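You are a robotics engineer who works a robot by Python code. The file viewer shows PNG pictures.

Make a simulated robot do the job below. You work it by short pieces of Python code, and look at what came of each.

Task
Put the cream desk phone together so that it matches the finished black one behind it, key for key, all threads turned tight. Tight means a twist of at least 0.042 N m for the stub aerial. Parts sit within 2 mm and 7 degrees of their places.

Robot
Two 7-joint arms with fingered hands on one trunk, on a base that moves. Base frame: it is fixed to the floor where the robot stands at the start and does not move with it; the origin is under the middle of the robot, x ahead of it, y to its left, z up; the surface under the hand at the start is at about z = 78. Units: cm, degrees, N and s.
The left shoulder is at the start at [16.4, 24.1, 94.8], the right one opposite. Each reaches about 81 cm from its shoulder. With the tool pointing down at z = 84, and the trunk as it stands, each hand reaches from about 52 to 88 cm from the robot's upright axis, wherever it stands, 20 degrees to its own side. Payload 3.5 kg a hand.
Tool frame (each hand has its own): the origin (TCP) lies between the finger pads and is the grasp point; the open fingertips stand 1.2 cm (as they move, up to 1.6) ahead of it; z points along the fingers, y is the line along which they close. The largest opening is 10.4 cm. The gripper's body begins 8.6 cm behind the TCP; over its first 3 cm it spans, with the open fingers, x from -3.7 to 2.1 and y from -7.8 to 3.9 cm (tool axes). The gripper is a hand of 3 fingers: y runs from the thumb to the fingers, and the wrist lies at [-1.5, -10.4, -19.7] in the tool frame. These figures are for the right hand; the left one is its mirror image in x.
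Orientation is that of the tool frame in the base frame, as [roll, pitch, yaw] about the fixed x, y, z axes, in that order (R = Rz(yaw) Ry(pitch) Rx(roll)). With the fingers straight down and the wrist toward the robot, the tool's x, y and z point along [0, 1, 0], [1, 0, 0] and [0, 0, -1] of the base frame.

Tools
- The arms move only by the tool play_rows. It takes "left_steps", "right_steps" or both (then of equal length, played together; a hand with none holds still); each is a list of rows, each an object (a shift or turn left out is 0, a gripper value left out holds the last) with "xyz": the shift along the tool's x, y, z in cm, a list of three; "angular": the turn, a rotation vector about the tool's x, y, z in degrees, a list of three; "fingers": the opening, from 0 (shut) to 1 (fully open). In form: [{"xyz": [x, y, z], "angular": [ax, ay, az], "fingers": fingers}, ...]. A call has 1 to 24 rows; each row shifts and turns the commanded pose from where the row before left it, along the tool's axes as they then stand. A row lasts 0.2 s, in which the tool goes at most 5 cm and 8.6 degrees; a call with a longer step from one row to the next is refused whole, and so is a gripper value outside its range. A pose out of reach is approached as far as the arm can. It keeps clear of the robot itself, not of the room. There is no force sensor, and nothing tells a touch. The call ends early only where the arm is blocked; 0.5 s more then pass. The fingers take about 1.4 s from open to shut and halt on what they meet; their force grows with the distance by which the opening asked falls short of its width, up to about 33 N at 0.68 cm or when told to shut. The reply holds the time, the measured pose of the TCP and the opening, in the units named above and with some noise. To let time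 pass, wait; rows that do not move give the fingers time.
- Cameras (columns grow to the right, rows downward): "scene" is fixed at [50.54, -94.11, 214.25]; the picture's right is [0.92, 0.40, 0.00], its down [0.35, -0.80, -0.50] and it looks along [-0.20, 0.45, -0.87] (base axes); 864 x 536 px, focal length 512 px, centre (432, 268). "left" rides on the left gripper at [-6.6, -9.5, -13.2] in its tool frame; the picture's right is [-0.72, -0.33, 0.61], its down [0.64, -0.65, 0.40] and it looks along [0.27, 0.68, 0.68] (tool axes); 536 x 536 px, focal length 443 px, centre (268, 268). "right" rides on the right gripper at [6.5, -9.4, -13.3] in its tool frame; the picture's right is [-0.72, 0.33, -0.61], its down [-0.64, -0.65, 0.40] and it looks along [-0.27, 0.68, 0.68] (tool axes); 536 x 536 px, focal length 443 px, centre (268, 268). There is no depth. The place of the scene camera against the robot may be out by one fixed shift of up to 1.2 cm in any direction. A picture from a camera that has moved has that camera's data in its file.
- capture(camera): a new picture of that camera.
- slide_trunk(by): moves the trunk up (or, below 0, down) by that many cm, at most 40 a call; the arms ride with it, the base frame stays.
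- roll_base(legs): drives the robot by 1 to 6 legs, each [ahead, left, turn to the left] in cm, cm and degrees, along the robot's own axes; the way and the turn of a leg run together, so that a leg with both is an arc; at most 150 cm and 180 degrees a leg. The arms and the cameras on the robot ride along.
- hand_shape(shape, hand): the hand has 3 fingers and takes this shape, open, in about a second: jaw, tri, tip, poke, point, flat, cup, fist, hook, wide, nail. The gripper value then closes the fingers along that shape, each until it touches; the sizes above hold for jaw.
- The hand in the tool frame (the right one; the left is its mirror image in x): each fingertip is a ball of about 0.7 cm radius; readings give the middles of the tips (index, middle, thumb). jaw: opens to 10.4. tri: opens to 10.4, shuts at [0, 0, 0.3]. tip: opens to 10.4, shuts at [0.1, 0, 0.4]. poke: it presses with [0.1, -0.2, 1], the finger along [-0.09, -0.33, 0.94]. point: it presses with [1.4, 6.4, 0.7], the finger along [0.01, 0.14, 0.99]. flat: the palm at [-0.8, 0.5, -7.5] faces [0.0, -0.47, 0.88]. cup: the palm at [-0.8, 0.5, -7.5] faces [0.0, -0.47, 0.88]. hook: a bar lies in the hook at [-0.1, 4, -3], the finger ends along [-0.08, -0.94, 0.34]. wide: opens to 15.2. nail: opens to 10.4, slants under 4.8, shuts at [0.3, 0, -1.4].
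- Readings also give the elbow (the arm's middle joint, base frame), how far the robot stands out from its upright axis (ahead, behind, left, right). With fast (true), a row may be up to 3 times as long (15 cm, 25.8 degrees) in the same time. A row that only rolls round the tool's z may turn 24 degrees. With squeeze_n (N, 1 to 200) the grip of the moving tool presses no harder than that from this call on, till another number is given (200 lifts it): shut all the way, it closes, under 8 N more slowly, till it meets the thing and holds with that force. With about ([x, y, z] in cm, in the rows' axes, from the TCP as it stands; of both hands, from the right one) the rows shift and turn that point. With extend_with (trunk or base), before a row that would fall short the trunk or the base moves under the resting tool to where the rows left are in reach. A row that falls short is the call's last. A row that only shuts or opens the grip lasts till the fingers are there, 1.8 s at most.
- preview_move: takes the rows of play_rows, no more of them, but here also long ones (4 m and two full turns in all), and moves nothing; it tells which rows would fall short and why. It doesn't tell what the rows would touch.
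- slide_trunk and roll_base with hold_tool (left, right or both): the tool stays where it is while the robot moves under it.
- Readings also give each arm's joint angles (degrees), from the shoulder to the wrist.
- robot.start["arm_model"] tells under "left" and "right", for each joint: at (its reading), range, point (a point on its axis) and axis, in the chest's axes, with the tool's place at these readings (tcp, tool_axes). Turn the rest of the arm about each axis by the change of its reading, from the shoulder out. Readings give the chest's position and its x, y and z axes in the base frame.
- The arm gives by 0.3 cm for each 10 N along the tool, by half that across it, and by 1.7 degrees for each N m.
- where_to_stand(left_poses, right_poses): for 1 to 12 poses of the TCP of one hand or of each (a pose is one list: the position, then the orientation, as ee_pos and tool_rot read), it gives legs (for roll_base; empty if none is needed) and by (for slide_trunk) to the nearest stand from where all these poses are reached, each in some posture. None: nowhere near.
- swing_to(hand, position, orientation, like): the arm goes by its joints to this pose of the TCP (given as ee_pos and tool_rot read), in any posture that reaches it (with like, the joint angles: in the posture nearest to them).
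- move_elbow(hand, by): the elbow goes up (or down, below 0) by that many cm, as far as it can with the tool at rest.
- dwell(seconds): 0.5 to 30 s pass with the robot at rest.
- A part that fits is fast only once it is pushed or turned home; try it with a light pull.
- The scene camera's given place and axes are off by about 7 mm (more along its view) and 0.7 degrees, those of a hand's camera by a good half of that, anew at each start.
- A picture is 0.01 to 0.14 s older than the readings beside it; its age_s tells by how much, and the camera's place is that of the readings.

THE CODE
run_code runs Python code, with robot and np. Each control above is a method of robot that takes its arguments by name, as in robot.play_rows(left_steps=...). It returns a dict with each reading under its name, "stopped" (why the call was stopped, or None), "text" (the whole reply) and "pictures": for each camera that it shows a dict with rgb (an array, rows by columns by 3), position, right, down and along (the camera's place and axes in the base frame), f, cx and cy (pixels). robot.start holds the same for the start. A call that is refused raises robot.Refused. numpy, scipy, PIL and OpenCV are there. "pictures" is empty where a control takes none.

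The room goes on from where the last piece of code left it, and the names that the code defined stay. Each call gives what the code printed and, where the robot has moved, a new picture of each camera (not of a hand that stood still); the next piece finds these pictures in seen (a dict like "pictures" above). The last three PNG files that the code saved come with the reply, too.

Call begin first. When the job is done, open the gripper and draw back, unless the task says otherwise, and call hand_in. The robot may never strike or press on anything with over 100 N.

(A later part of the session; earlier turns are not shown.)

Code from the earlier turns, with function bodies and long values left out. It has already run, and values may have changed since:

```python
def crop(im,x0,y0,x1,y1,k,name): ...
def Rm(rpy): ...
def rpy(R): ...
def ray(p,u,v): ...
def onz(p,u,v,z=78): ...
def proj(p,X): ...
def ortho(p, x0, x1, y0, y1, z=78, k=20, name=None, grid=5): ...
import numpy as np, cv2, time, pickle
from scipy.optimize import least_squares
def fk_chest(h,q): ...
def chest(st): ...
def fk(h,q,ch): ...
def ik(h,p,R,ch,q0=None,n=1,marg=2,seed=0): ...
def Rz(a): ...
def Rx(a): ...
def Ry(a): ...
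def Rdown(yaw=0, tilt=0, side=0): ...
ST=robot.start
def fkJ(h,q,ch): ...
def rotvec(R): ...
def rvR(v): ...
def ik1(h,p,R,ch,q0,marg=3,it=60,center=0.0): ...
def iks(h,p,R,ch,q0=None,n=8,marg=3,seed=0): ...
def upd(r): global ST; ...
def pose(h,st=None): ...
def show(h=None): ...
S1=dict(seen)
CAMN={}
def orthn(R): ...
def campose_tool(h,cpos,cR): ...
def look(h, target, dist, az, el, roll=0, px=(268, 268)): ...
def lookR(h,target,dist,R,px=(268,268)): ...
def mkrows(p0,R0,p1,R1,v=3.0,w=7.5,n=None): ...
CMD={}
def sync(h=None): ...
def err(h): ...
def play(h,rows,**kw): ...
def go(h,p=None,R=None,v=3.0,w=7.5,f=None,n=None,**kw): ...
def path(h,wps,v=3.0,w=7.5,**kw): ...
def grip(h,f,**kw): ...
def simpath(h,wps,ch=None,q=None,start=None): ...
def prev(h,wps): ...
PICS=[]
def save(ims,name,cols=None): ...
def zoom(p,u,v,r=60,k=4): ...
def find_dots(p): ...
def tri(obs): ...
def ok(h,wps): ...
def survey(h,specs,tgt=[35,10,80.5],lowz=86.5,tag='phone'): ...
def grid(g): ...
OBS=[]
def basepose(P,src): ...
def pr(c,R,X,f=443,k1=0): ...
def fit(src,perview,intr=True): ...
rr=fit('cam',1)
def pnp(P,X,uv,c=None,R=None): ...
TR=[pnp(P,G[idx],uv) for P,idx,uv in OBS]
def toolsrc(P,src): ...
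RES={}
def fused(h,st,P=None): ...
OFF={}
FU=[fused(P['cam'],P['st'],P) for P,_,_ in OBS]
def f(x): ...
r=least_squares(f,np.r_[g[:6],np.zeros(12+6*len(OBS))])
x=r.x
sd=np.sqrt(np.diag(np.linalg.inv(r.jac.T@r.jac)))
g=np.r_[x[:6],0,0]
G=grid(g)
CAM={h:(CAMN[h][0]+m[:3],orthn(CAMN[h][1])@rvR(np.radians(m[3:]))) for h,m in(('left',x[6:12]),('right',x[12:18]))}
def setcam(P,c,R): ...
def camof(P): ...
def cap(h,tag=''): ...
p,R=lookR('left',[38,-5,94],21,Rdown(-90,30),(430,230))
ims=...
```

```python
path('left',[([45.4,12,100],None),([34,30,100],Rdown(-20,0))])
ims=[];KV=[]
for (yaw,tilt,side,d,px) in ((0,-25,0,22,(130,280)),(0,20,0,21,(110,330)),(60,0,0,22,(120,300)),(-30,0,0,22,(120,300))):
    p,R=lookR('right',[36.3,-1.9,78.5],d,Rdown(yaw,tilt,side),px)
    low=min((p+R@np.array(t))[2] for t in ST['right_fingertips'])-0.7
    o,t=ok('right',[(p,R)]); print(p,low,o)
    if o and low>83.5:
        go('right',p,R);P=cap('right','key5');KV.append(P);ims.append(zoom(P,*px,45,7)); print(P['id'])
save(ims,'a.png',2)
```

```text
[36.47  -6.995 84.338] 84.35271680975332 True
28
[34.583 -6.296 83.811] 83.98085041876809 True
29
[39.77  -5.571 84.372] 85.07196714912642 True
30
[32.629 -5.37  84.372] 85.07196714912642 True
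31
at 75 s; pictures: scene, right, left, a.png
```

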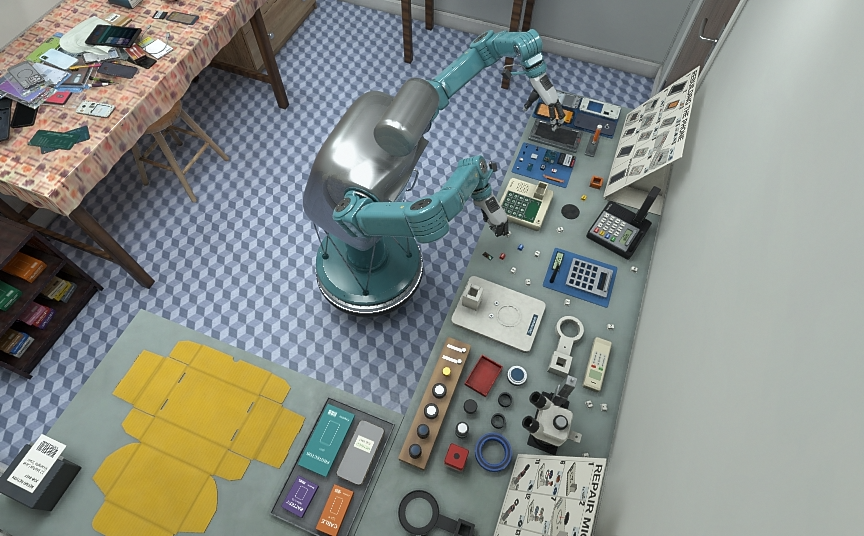

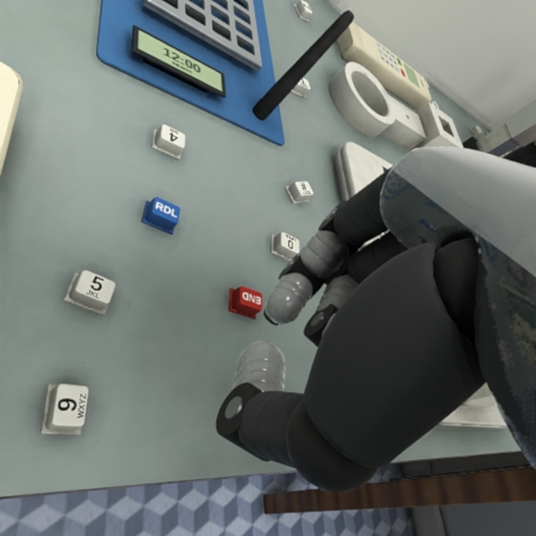

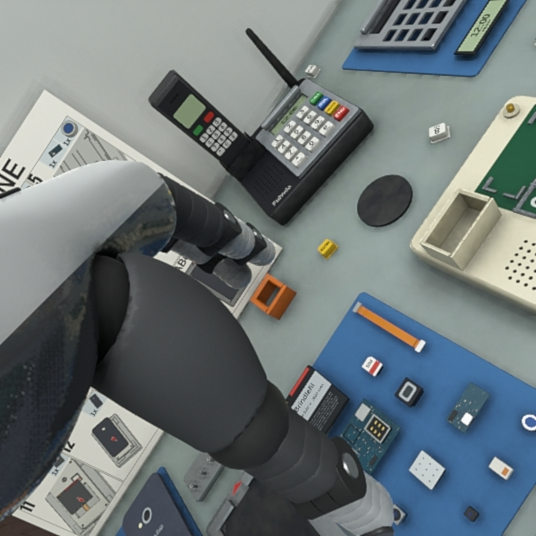

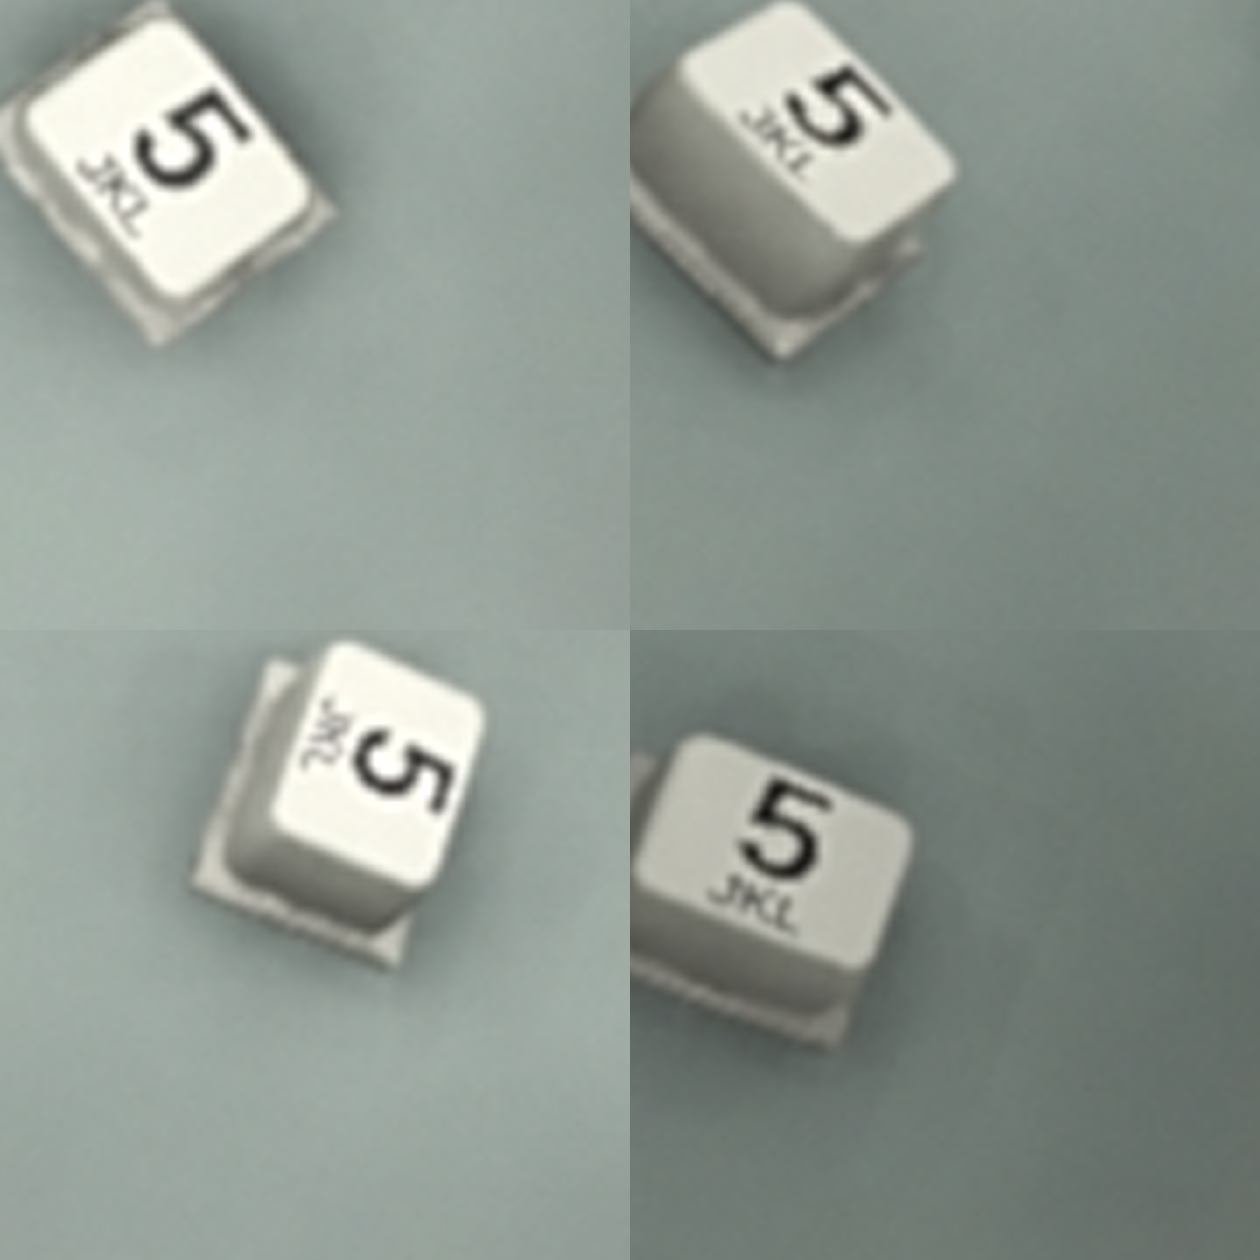

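```python
print(ST['chest position'],ST['chest axes'],err('left'),err('right'))
def uz(c,r,k,x,y): return c[0]-r+x/k,c[1]-r+y/k
C_={28:(130,280),29:(110,330),30:(120,300),31:(120,300)}
def T(lst): return tri([(PICS[i],*uz(C_[i],45,7,x,y)) for i,x,y in lst])
print('nr',T([(28,160,345),(29,152,358),(30,192,257),(31,208,418)]))
print('fr',T([(28,337,212),(29,292,250),(30,400,338)]))
print('fl',onz(PICS[28],*uz(C_[28],45,7,155,0),78.05))
print('nl',onz(PICS[30],*uz(C_[30],45,7,272,30),78.05))
print('5 top right end',T([(28,247,135),(29,258,112),(30,440,183),(31,199,169)]))
print('5 topleft',T([(28,208,92),(29,220,68),(30,449,142),(31,150,155)]))
X=T([(28,247,135),(29,258,112),(30,440,183),(31,199,169)])[0]
save([ortho(PICS[i],X[0]-2.3,X[0]+1.7,X[1]-1.8,X[1]+2.2,X[2],100,grid=1) for i in(28,29,30,31)],'a.png',4)
```

```text
[-6.03, 0.03, 96.33] [[0.9182, 0.0017, -0.3961], [-0.0019, 1.0, 0.0], [0.3961, 0.0007, 0.9182]] (array([0.05, 0.01, 0.06]), array([-0.034, -0.094, -0.1  ])) (array([0.161, 0.15 , 0.088]), array([ 0.21 , -0.237, -0.1  ]))
nr (array([35.797, -1.412, 78.161]), [0.7, 1.0, 1.3, 0.4])
fr (array([37.244, -1.719, 78.183]), [1.0, 1.0, 1.4])
fl [37.575  0.134 78.05 ]
nl [36.281  0.519 78.05 ]
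5 top right end (array([37.126, -0.93 , 79.033]), [1.0, 1.5, 1.3, 0.3])
5 topleft (array([37.17 , -0.591, 79.057]), [1.4, 1.1, 1.1, 0.7])
at 75 s; pictures: a.png
```

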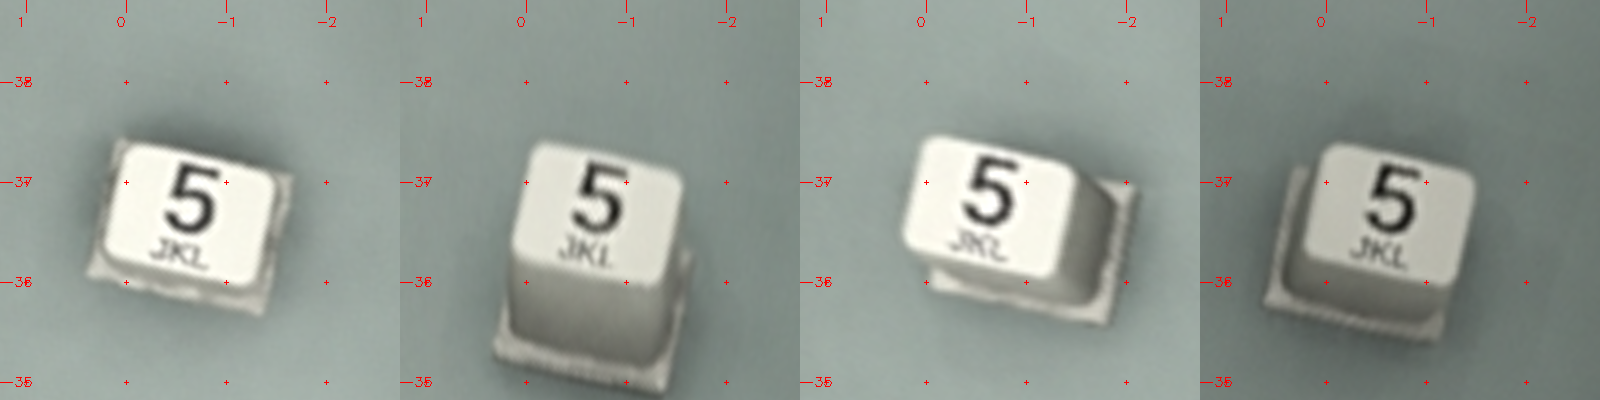

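```python
go('right',[33,-6,95])
MV=[]
for (yaw,tilt,side,d,px) in ((-10,-25,0,33,(130,230)),(0,10,0,30,(130,260)),(50,-10,0,33,(130,240))):
    p,R=lookR('right',[61.5,-5.5,78.5],d,Rdown(yaw,tilt,side),px)
    low=min((p+R@np.array(t))[2] for t in ST['right_fingertips'])-0.7
    o,t=ok('right',[(p,R)]); print(p,low,o,t[:150])
    if o and low>90:
        go('right',p,R);P=cap('right','mat');MV.append(P); print(P['id'])
save([p['rgb'] for p in MV],'a.png')
```

```text
[ 56.412 -11.432  94.802] 94.81722133172258 False right hand would fall short: row 2 (row 2: the arm is stretched; short by 5.0 cm and 6.0 degrees; no clear posture reaches the last pose from here; it
[ 52.135 -10.951  88.595] 89.06185610942987 True every row is in reach
right fingertips at the last pose, as now bent (base frame): [[53.3, -10.5, 90.2], [51.0, -11.7, 93.2], [50.5, -10.5, 89.8]]
[ 61.429 -15.338  93.463] 93.91393588549433 False right hand would fall short: row 4 (row 4: the arm is stretched; short by 5.8 cm and 15.0 degrees; no clear posture reaches the last pose from here; i
Traceback (most recent call last):
  File "code16", line 10, in <module>
    save([p['rgb'] for p in MV],'a.png')
    ~~~~^^^^^^^^^^^^^^^^^^^^^^^^^^^^^^^^
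ValueError: max() iterable argument is empty
at 76 s; pictures: scene, right
```

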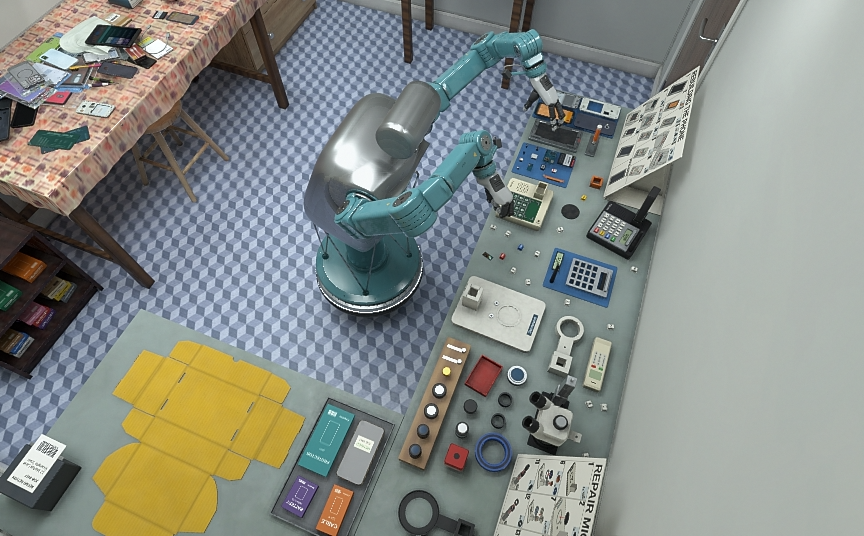

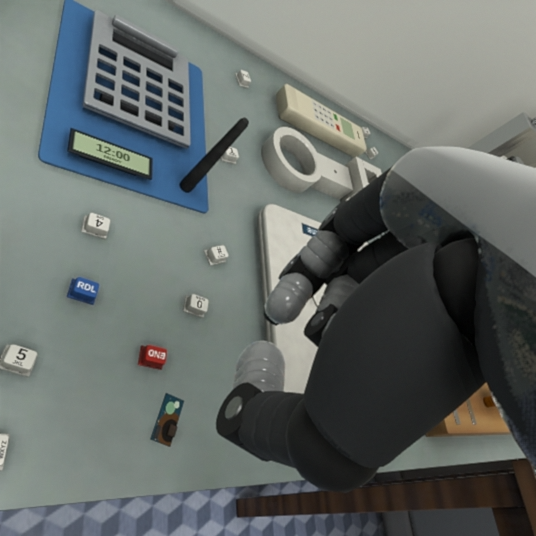

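```python
def roll(x,y,hd=0,**kw):
    bx,by,bh=ST['robot x, y, heading']; d=Rz(-bh)@np.array([x-bx,y-by,0])
    legs=[[float(d[0]),float(d[1]),0]]
    if abs(hd-bh)>1: legs.append([0,0,float(hd-bh)])
    upd(robot.roll_base(legs=legs,**kw)); upd(robot.dwell(seconds=0.5)); sync(); print('base',ST['robot x, y, heading'])
go('left',[22,32,102],Rdown(-10,10))
go('right',[33,-10,98],Rdown(0,0))
roll(-3,5)
for (yaw,tilt,side,d,px) in ((-10,-25,0,33,(130,230)),(0,10,0,32,(130,260)),(50,-10,0,33,(130,240)),(90,0,0,31,(130,240))):
    p,R=lookR('right',[61.5,-5.5,78.5],d,Rdown(yaw,tilt,side),px)
    low=min((p+R@np.array(t))[2] for t in ST['right_fingertips'])-0.7
    o,t=ok('right',[(p,R)]); print(p,low,o,t[:150]*(not o))
    if o and low>89.5:
        go('right',p,R);P=cap('right','mat');MV.append(P); print(P['id'])
save([zoom(p,150,230,150,2.4) for p in MV],'a.png',2)
```

```text
base [-2.55, 4.75, -0.1]
[ 56.412 -11.432  94.802] 94.81722133172258 True 
32
[ 50.732 -10.888  90.019] 90.48597667607393 True 
33
[ 61.429 -15.338  93.463] 93.91393588549433 True 
34
[ 67.778 -14.377  90.31 ] 91.01014408870861 True 
35
at 89 s; pictures: scene, right, left, a.png
```

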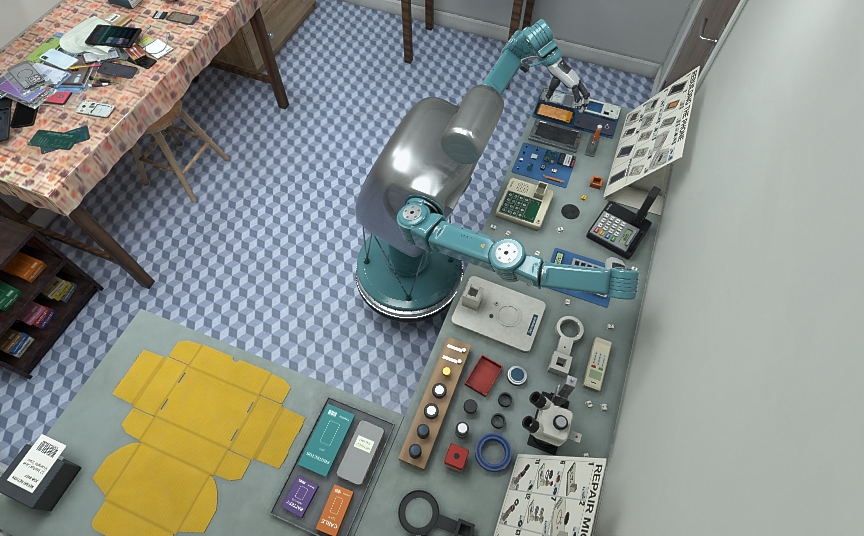

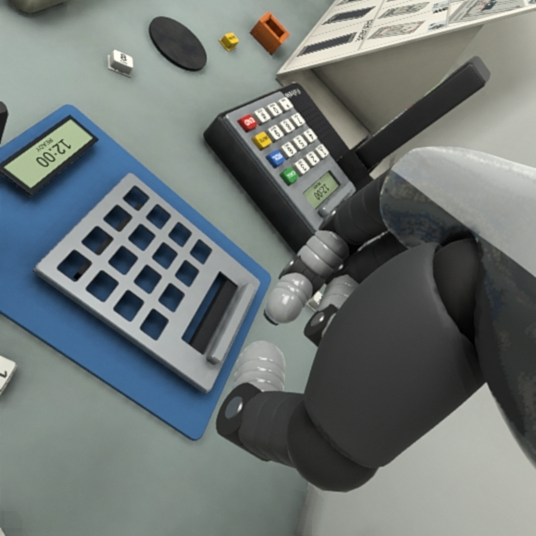

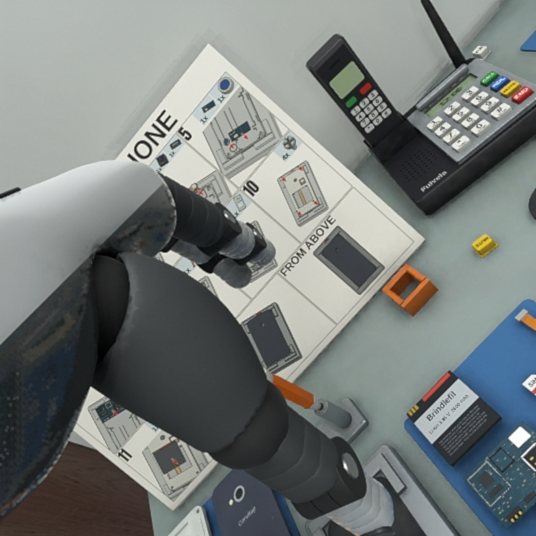

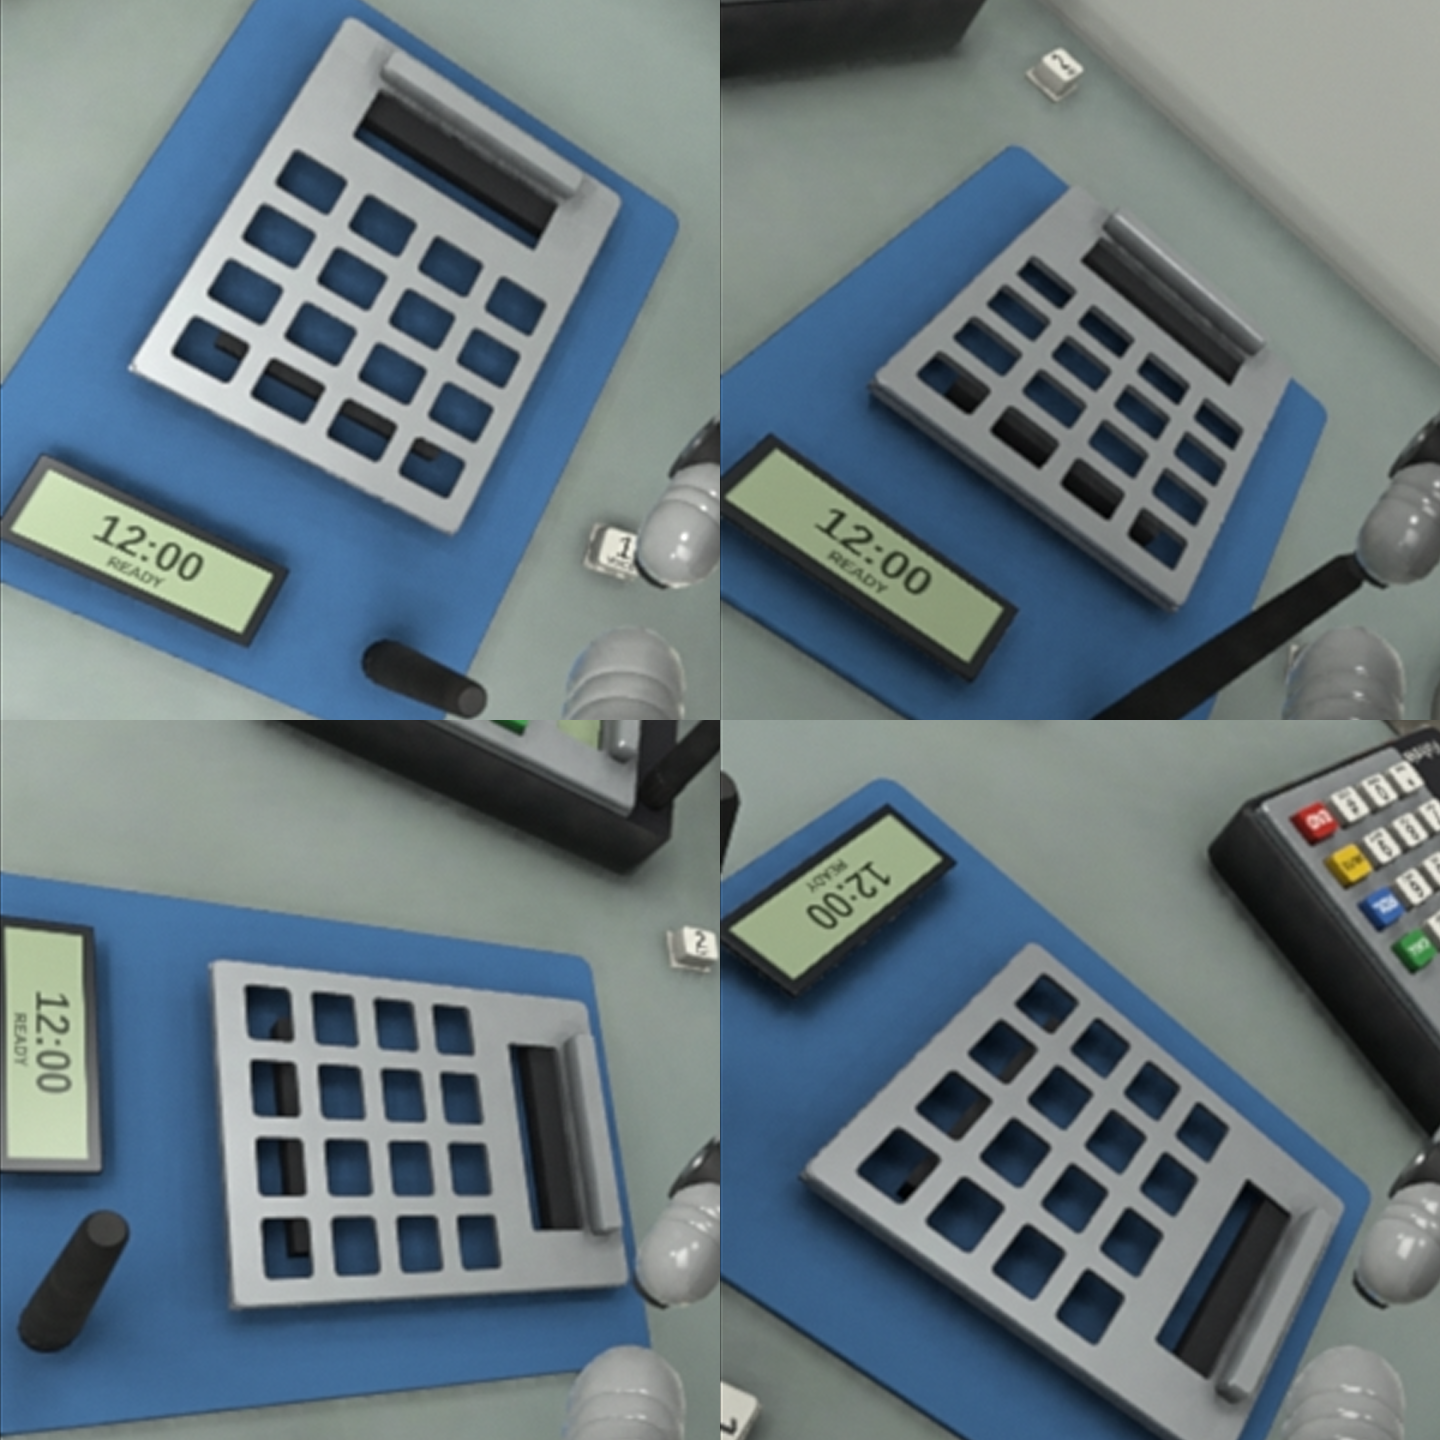

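```python
def TZ(lst,c=(150,230),r=150,k=2.4): 
    X,e=tri([(PICS[i],*uz(c,r,k,x%720,y%720)) for i,x,y in lst]); return X.round(2),e
print('fp nl',TZ([(32,131,368),(33,873,380),(34,212,962),(35,1030,942)]))
print('fp nr',TZ([(32,457,535),(33,1180,603),(34,232,1305),(35,806,1172)]))
print('fp fl',TZ([(32,350,17),(33,1075,184),(34,587,1002),(35,1345,1195)]))
print('fp fr',TZ([(32,623,197),(34,628,1283)]))
print('ridge L',TZ([(32,390,55),(33,1112,215),(34,580,1035),(35,1325,1212)]))
print('lcd fl',TZ([(32,43,454),(33,771,435),(34,94,927),(35,957,862)]))
print('lcd fr',TZ([(32,289,570),(33,1019,608),(34,102,1170),(35,797,992)]))
print('aer top',TZ([(32,472,698),(34,108,1230)]))
print('aer base',TZ([(32,385,662),(34,47,1322)]))
print('mat fl',TZ([(33,1015,145),(34,588,958),(35,1370,1190)]))
print('key2',TZ([(33,1063,65),(34,697,943)]))
z=TZ([(32,457,535),(33,1180,603),(34,232,1305),(35,806,1172)])[0][2]
save([ortho(PICS[i],52,73,-14,2,z,36,grid=2) for i in(32,34,35)],'a.png')
```

```text
fp nl (array([58.44, -1.8 , 79.29]), [0.9, 0.4, 0.9, 0.1])
fp nr (array([ 58.75, -11.72,  79.38]), [1.7, 1.2, 1.1, 1.8])
fp fl (array([70.62, -1.48, 79.62]), [0.9, 1.2, 1.7, 1.2])
fp fr (array([ 71.09, -11.39,  79.36]), [0.1, 0.1])
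ridge L (array([70.05, -3.02, 80.06]), [0.5, 1.1, 0.3, 1.5])
lcd fl (array([55.44, -1.16, 79.11]), [1.5, 0.4, 1.4, 0.5])
lcd fr (array([55.63, -8.07, 79.2 ]), [1.1, 0.5, 1.2, 0.7])
aer top (array([ 54.59, -11.87,  88.1 ]), [1.0, 1.4])
aer base (array([ 54.51, -11.83,  78.84]), [0.4, 0.5])
mat fl (array([71.98,  1.08, 78.14]), [0.2, 0.6, 0.5])
key2 (array([76.67,  2.12, 79.03]), [0.7, 0.7])
at 89 s; pictures: a.png
```

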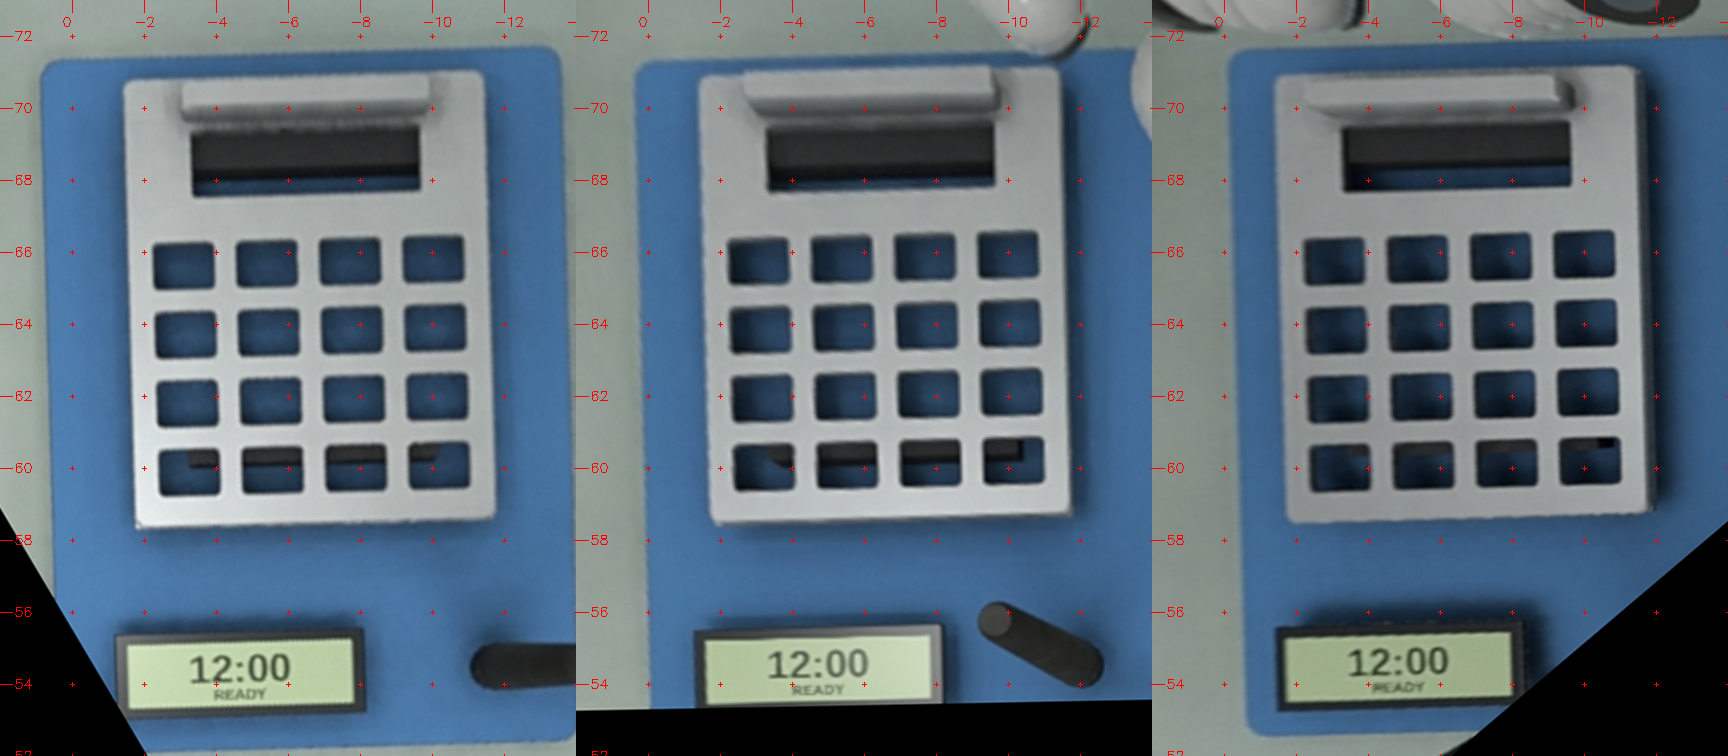

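```python
from scipy.ndimage import map_coordinates
def samp(P,X,im=None):
    uv=proj(P,X); im=P['rgb'] if im is None else im
    if im.ndim==2: return map_coordinates(im.astype(np.float32),[uv[...,1]-.5,uv[...,0]-.5],order=1,cval=np.nan)
    return np.stack([map_coordinates(im[...,k].astype(np.float32),[uv[...,1]-.5,uv[...,0]-.5],order=1,cval=np.nan) for k in range(3)],-1)
RP=Rz(g[3]); OP=g[:3].copy()   # phone frame
def W(x,y,z=0): return OP+RP@np.array([x,y,z])
E=[]
ss=np.linspace(0.6,1.25,66)
for P,_,_ in OBS:
    cl=RP.T@(P['position']-OP)
    for r_ in range(4):
      for c_ in range(4):
        cx,cy=(1.5-r_)*1.91,(1.5-c_)*2.3
        for ax in(0,1):
          for sg in(1,-1):
            half=(1.91,2.3)[ax]/2; s_=np.linspace(half-0.42,half+0.02,45)
            lat=np.r_[-0.6:-0.4:4j,0.4:0.6:4j]
            L=np.zeros((len(lat),len(s_),3)); L[...,0]=cx;L[...,1]=cy
            L[...,ax]+=sg*s_[None]; L[...,1-ax]+=lat[:,None]
            v=samp(P,OP+L@RP.T)
            if np.isnan(v).any(): continue
            v=v.mean(0); rr_=v[:,0]; gr=v[:,1]-v[:,0]
            if gr[:3].mean()<20 or rr_[-6:].max()-rr_[:8].min()<30 or rr_[0]>70: continue
            d=np.gradient(rr_); k=d[3:-1].argmax()+3
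            lo=max(0,k-5);w_=np.clip(d[lo:k+6],0,None)**2; s0=(s_[lo:k+6]*w_).sum()/w_.sum()
            e=(cx,cy)[ax]+sg*s0
            slope=(cl[ax]-e)/cl[2]
            E.append((ax,sg,(1.5-r_,1.5-c_)[ax],e,slope,P['id']))
E=np.array(E)
import matplotlib
```

```text
Traceback (most recent call last):
  File "code19", line 32, in <module>
    import matplotlib
ModuleNotFoundError: No module named 'matplotlib'
at 89 s; pictures: none, as the robot has not moved
```

```python
def mod(x,E):
    ax=E[:,0].astype(int);sg=E[:,1]
    base=x[ax]+E[:,2]*x[2+ax]+sg*x[4+ax]
    occl=np.clip(sg*E[:,4],0,None)
    return base-sg*occl*x[6]
r=least_squares(lambda x:mod(x,E)-E[:,3],[0,0,1.9,2.3,.85,1.05,.2],loss='soft_l1',f_scale=0.02)
print('cx cy px py hx hy wallh',r.x,len(E),np.median(abs(r.fun)))
for ax in(0,1):
  for sg in(1,-1):
    m=(E[:,0]==ax)&(E[:,1]==sg); e=E[m]; off=sg*(e[:,3]-r.x[ax]-e[:,2]*r.x[2+ax]); sl=sg*e[:,4]
    print(ax,sg,[(round(a,1),round(float(np.median(off[(sl>a-.1)&(sl<a+.1)])),3)) for a in np.arange(-1.2,1.3,.2).round(1).tolist() if ((sl>a-.1)&(sl<a+.1)).sum()>3])
save([ortho(PICS[i],31,44,4,15,g[2],60,grid=0) for i in(15,17)],'a.png')
```

```text
cx cy px py hx hy wallh [-0.097 -0.071  1.904  2.297  0.842  1.011  0.248] 1230 0.017672444488473493
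0 1 [(-1.2, 0.923), (-1.0, 0.92), (-0.8, 0.892), (-0.6, 0.883), (-0.4, 0.844), (-0.2, 0.831), (-0.0, 0.812)]
0 -1 [(-0.0, 0.838), (0.2, 0.796), (0.4, 0.748), (0.6, 0.675), (0.8, 0.639), (1.0, 0.594)]
1 1 [(-0.6, 1.053), (-0.4, 1.033), (-0.2, 1.011), (-0.0, 0.978), (0.2, 0.956), (0.4, 0.945), (0.6, 0.91)]
1 -1 [(-0.6, 1.046), (-0.4, 1.023), (-0.2, 0.999), (-0.0, 0.976), (0.2, 0.959), (0.4, 0.93), (0.6, 0.895)]
at 89 s; pictures: a.png
```

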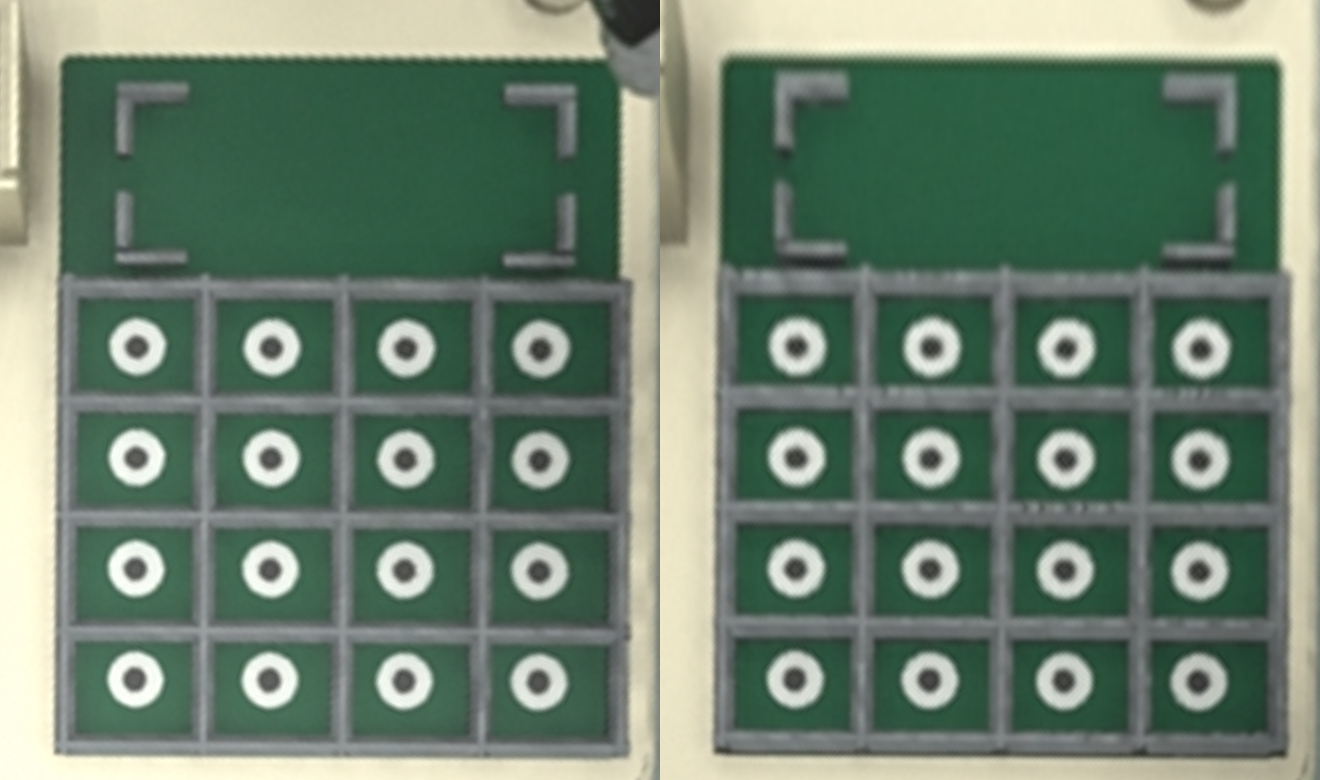

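```python
def pocket(r,c,z=0): return W(-0.10+(1.5-r)*1.9,-0.07+(1.5-c)*2.3,z)
path('right',[([62,-14,100],Rdown(70,0)),([48,-14,106],Rdown(10,0))])
roll(-2,-17)
FV=[]
for (yaw,tilt,side,d,px) in ((0,-20,0,44,(130,230)),(35,-20,0,44,(130,240)),(-25,-15,0,42,(130,240))):
    p,R=lookR('right',[72,-44,78.5],d,Rdown(yaw,tilt,side),px)
    low=min((p+R@np.array(t))[2] for t in ST['right_fingertips'])-0.7
    o,t=ok('right',[(p,R)]); print(p,low,o,t[:150]*(not o))
```

```text
base [-2.66, -16.41, -0.2]
[ 63.325 -50.833 104.889] 105.05685298978219 True 
[ 69.031 -53.68  105.101] 105.26875926140099 False right hand would fall short: row 2 (row 2: the arm is stretched; short by 5.9 cm and 6.0 degrees; no clear posture reaches the last pose from here; it
[ 60.718 -45.618 102.443] 102.75598716309277 True
at 94 s; pictures: scene, right, left
```

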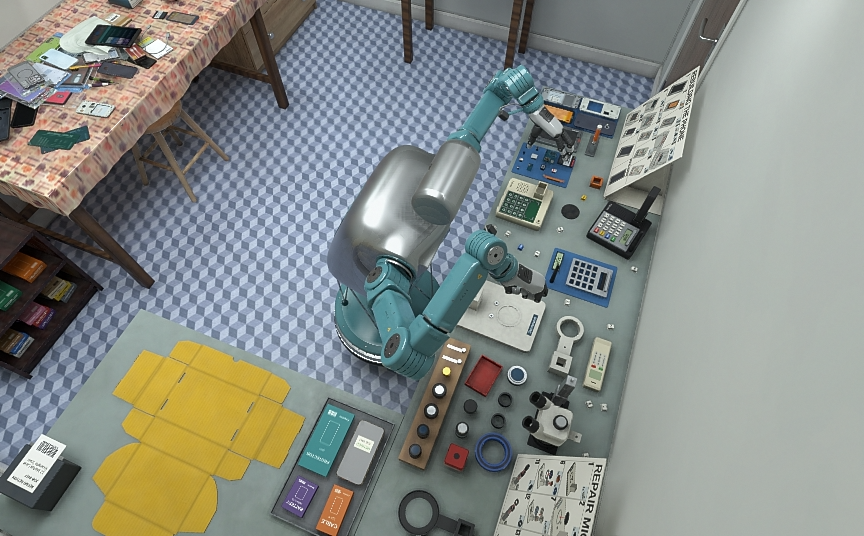

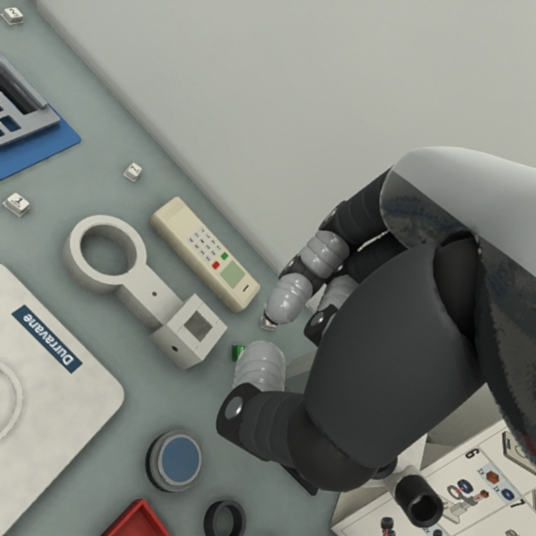

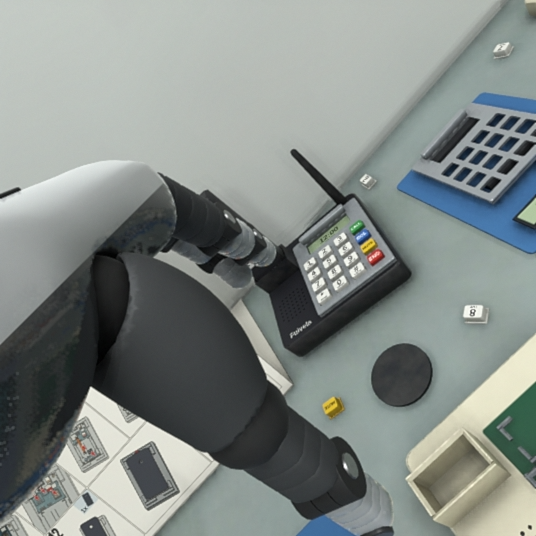

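```python
SC=dict(seen['scene']); 
print(tri([(S1['right'],478,135),(SC,572.3,380)]))
print('eyepiece',tri([(seen['right'],424,508),(SC,536,398)]),tri([(seen['right'],424,508),(SC,530,423)]))
print('key1',tri([(seen['right'],16,201),(SC,567.5,301.5)]))
crop(S1['right']['rgb'],300,100,536,260,4,'a.png')
```

```text
(array([ 65.885, -47.764,  99.522]), [5.2, 2.7])
eyepiece (array([ 58.424, -55.471,  97.081]), [17.0, 5.1]) (array([ 60.252, -59.776,  93.535]), [0.2, 0.1])
key1 (array([ 60.794, -16.755,  78.25 ]), [7.5, 2.4])
at 94 s; pictures: a.png
```

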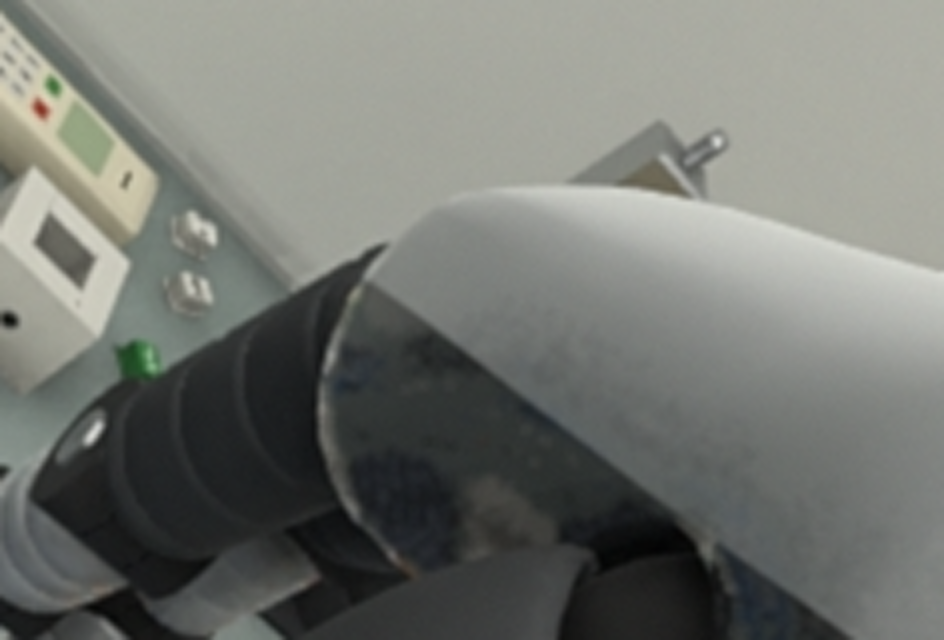

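```python
for (tg,yaw,tilt,side,d,px) in (([72,-42,78.5],-25,-15,0,45,(130,240)),([72,-46,78.5],0,-20,0,45,(130,230)),([74,-55,78.5],-10,-20,0,46,(130,230)),([72,-50,78.5],-45,-15,0,46,(130,230))):
    p,R=lookR('right',tg,d,Rdown(yaw,tilt,side),px)
    low=min((p+R@np.array(t))[2] for t in ST['right_fingertips'])-0.7
    o,t=ok('right',[(p,R)]); print(p,low,o,t[:150]*(not o))
    if o and low>104:
        go('right',p,R);P=cap('right','far');FV.append(P); print(P['id'])
save([zoom(p,160,250,160,2.25) for p in FV],'a.png',2)
```

```text
[ 59.729 -43.143 105.235] 105.54804643655616 True 
36
[ 63.026 -52.843 105.844] 106.01106046740455 True 
37
[ 63.678 -60.139 106.798] 106.96526794502691 False right hand would fall short: row 1 (row 1: the arm is stretched; short by 6.2 cm and 8.0 degrees; no clear posture reaches the last pose from here; it
[ 58.878 -46.57  105.882] 106.19513970215085 True 
38
at 100 s; pictures: scene, right, a.png
```

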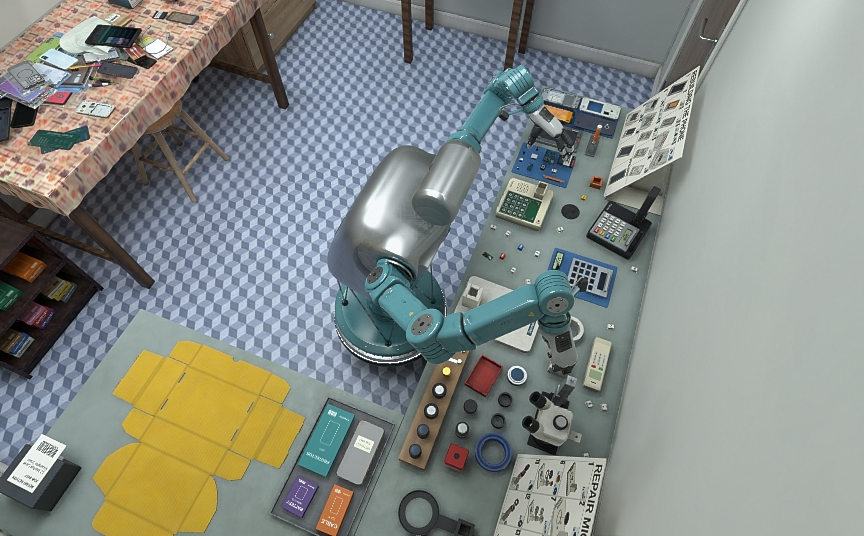

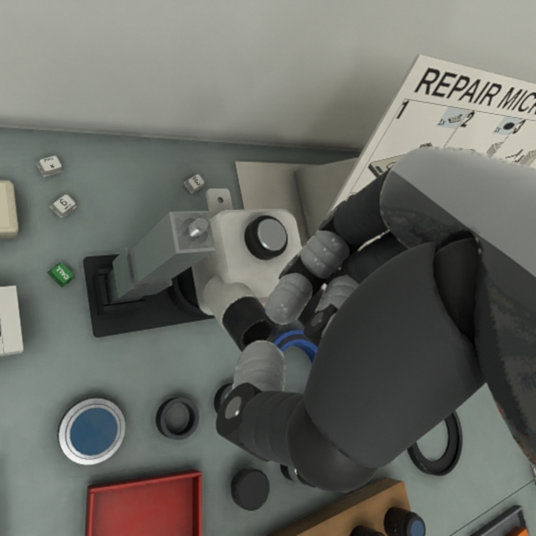

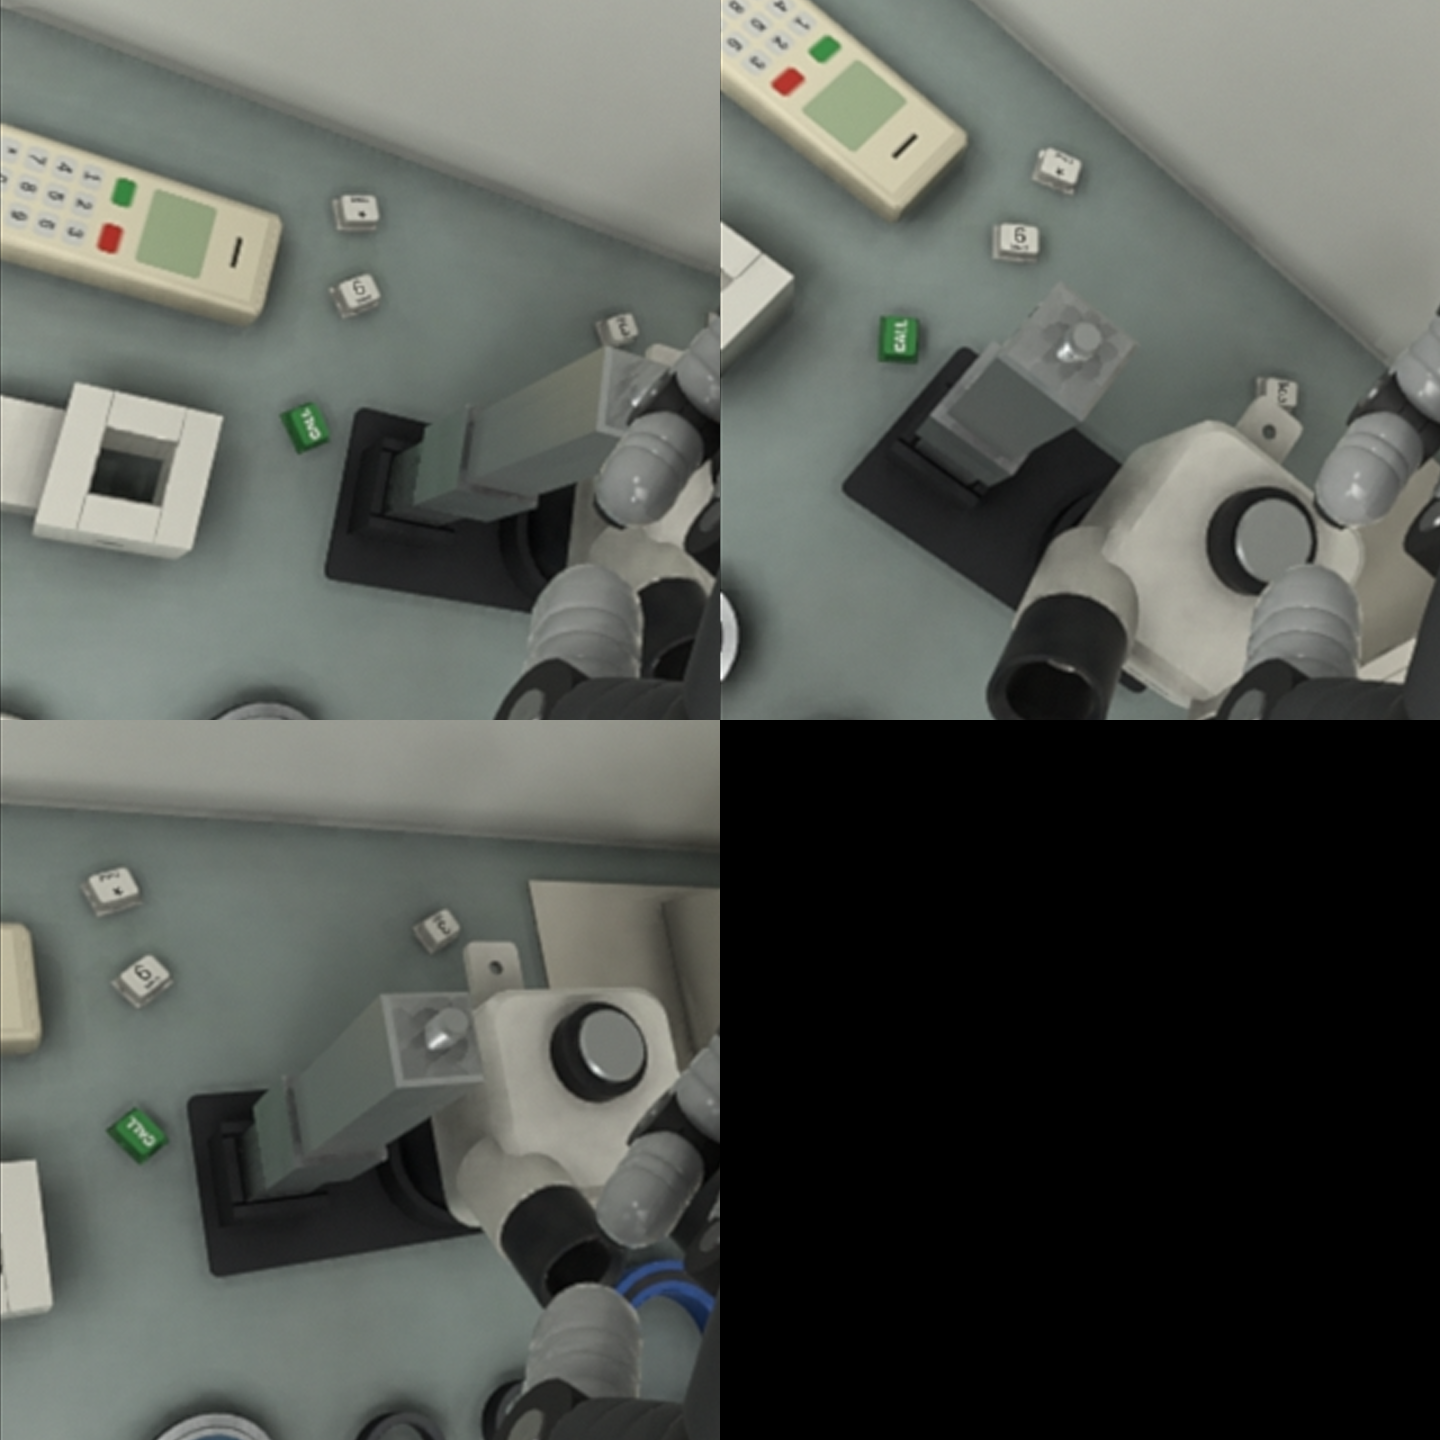

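```python
def TF(l): return TZ(l,(160,250),160,2.25)
print('star',TF([(36,359,208),(37,1060,166),(38,113,885)]))
print('6',TF([(36,360,292),(37,1019,239),(38,147,976)]))
print('3',TF([(36,621,327),(37,1279,392),(38,441,926)]))
print('call',TF([(36,311,425),(37,901,337),(38,141,1131)]))
print('post pin',TF([(37,1085,335),(38,453,1020)]))
print('post top fl',TF([(36,604,347),(37,1062,284),(38,380,996)]))
print('post top nl',TF([(36,598,429),(37,1010,340),(38,397,1086)]))
print('post top nr',TF([(37,1087,418),(38,483,1080)]))
print('tab hole',TF([(37,1269,432),(38,495,967)]))
print('tab fl',TF([(37,1260,395),(38,466,943)]),'fr',TF([(37,1303,428),(38,515,943)]))
print('head cap',TF([(37,1275,542),(38,611,1043)]))
print('head fl',TF([(37,1215,425),(38,505,992)]))
print('base fl',TF([(36,358,409),(37,965,346),(38,189,1097)]))
print('base nl',TF([(36,326,575),(37,843,489),(38,213,1275)]))
print('eyep',TF([(37,1048,695),(38,580,1270)]))
print('arm fr',TF([(36,223,416),(37,795,276),(38,36,1161)]),'nr',TF([(36,190,551),(38,52,1308)]))
print('carriage',TF([(36,432,424),(38,254,1104)]),TF([(36,415,501),(37,917,425),(38,266,1189)]))
print('poster corner',tri([(PICS[38],418,55),(SC,605.5,457)]))
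print('poster foot',onz(PICS[38],235,161,78.2),onz(PICS[38],295,169,78.2))
for i,uv in((38,(0,127)),(38,(360,150)),(36,(0,93)),(33,(140,80))): print('wall',onz(PICS[i],*uv,78.05))
ortho(PICS[38],55,85,-70,-35,78.05,24,'a.png',grid=5);
```

```text
star (array([ 78.51, -43.22,  78.79]), [0.2, 0.7, 0.6])
6 (array([ 74.5 , -44.09,  79.  ]), [0.3, 0.9, 0.7])
3 (array([ 77.3 , -57.49,  78.84]), [0.1, 0.4, 0.5])
call (array([ 68.06, -43.35,  78.87]), [0.4, 0.7, 0.6])
post pin (array([ 65.92, -47.69,  99.74]), [1.5, 1.4])
post top fl (array([ 67.09, -46.59,  98.09]), [0.3, 1.6, 1.3])
post top nl (array([ 64.79, -46.56,  98.5 ]), [2.8, 7.3, 3.8])
post top nr (array([ 64.88, -49.06,  98.07]), [2.6, 2.3])
tab hole (array([ 72.48, -56.23,  86.13]), [0.7, 0.7])
tab fl (array([ 73.41, -55.03,  86.23]), [0.3, 0.3]) fr (array([ 73.47, -57.21,  86.35]), [0.7, 0.7])
head cap (array([ 67.09, -56.52,  93.1 ]), [0.4, 0.4])
head fl (array([ 68.9 , -52.83,  92.93]), [0.7, 0.7])
base fl (array([ 69.61, -45.39,  77.91]), [0.5, 1.3, 0.7])
base nl (array([ 62.17, -45.61,  77.82]), [0.4, 0.7, 1.0])
eyep (array([ 59.63, -53.28,  94.01]), [1.1, 0.9])
arm fr (array([ 66.66, -39.52,  81.98]), [0.1, 1.5, 1.5]) nr (array([ 61.41, -39.54,  82.97]), [0.5, 0.6])
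carriage (array([ 66.82, -45.66,  87.72]), [0.0, 0.0]) (array([ 64.37, -46.15,  85.99]), [0.1, 2.3, 2.2])
poster corner (array([ 75.776, -63.114, 104.486]), [3.2, 1.1])
poster foot [ 80.341 -63.2    78.2  ] [ 79.844 -71.834  78.2  ]
wall [ 82.05  -39.459  78.05 ]
wall [ 83.603 -84.401  78.05 ]
wall [ 81.734 -27.689  78.05 ]
wall [81.945  4.796 78.05 ]
at 100 s; pictures: a.png
```

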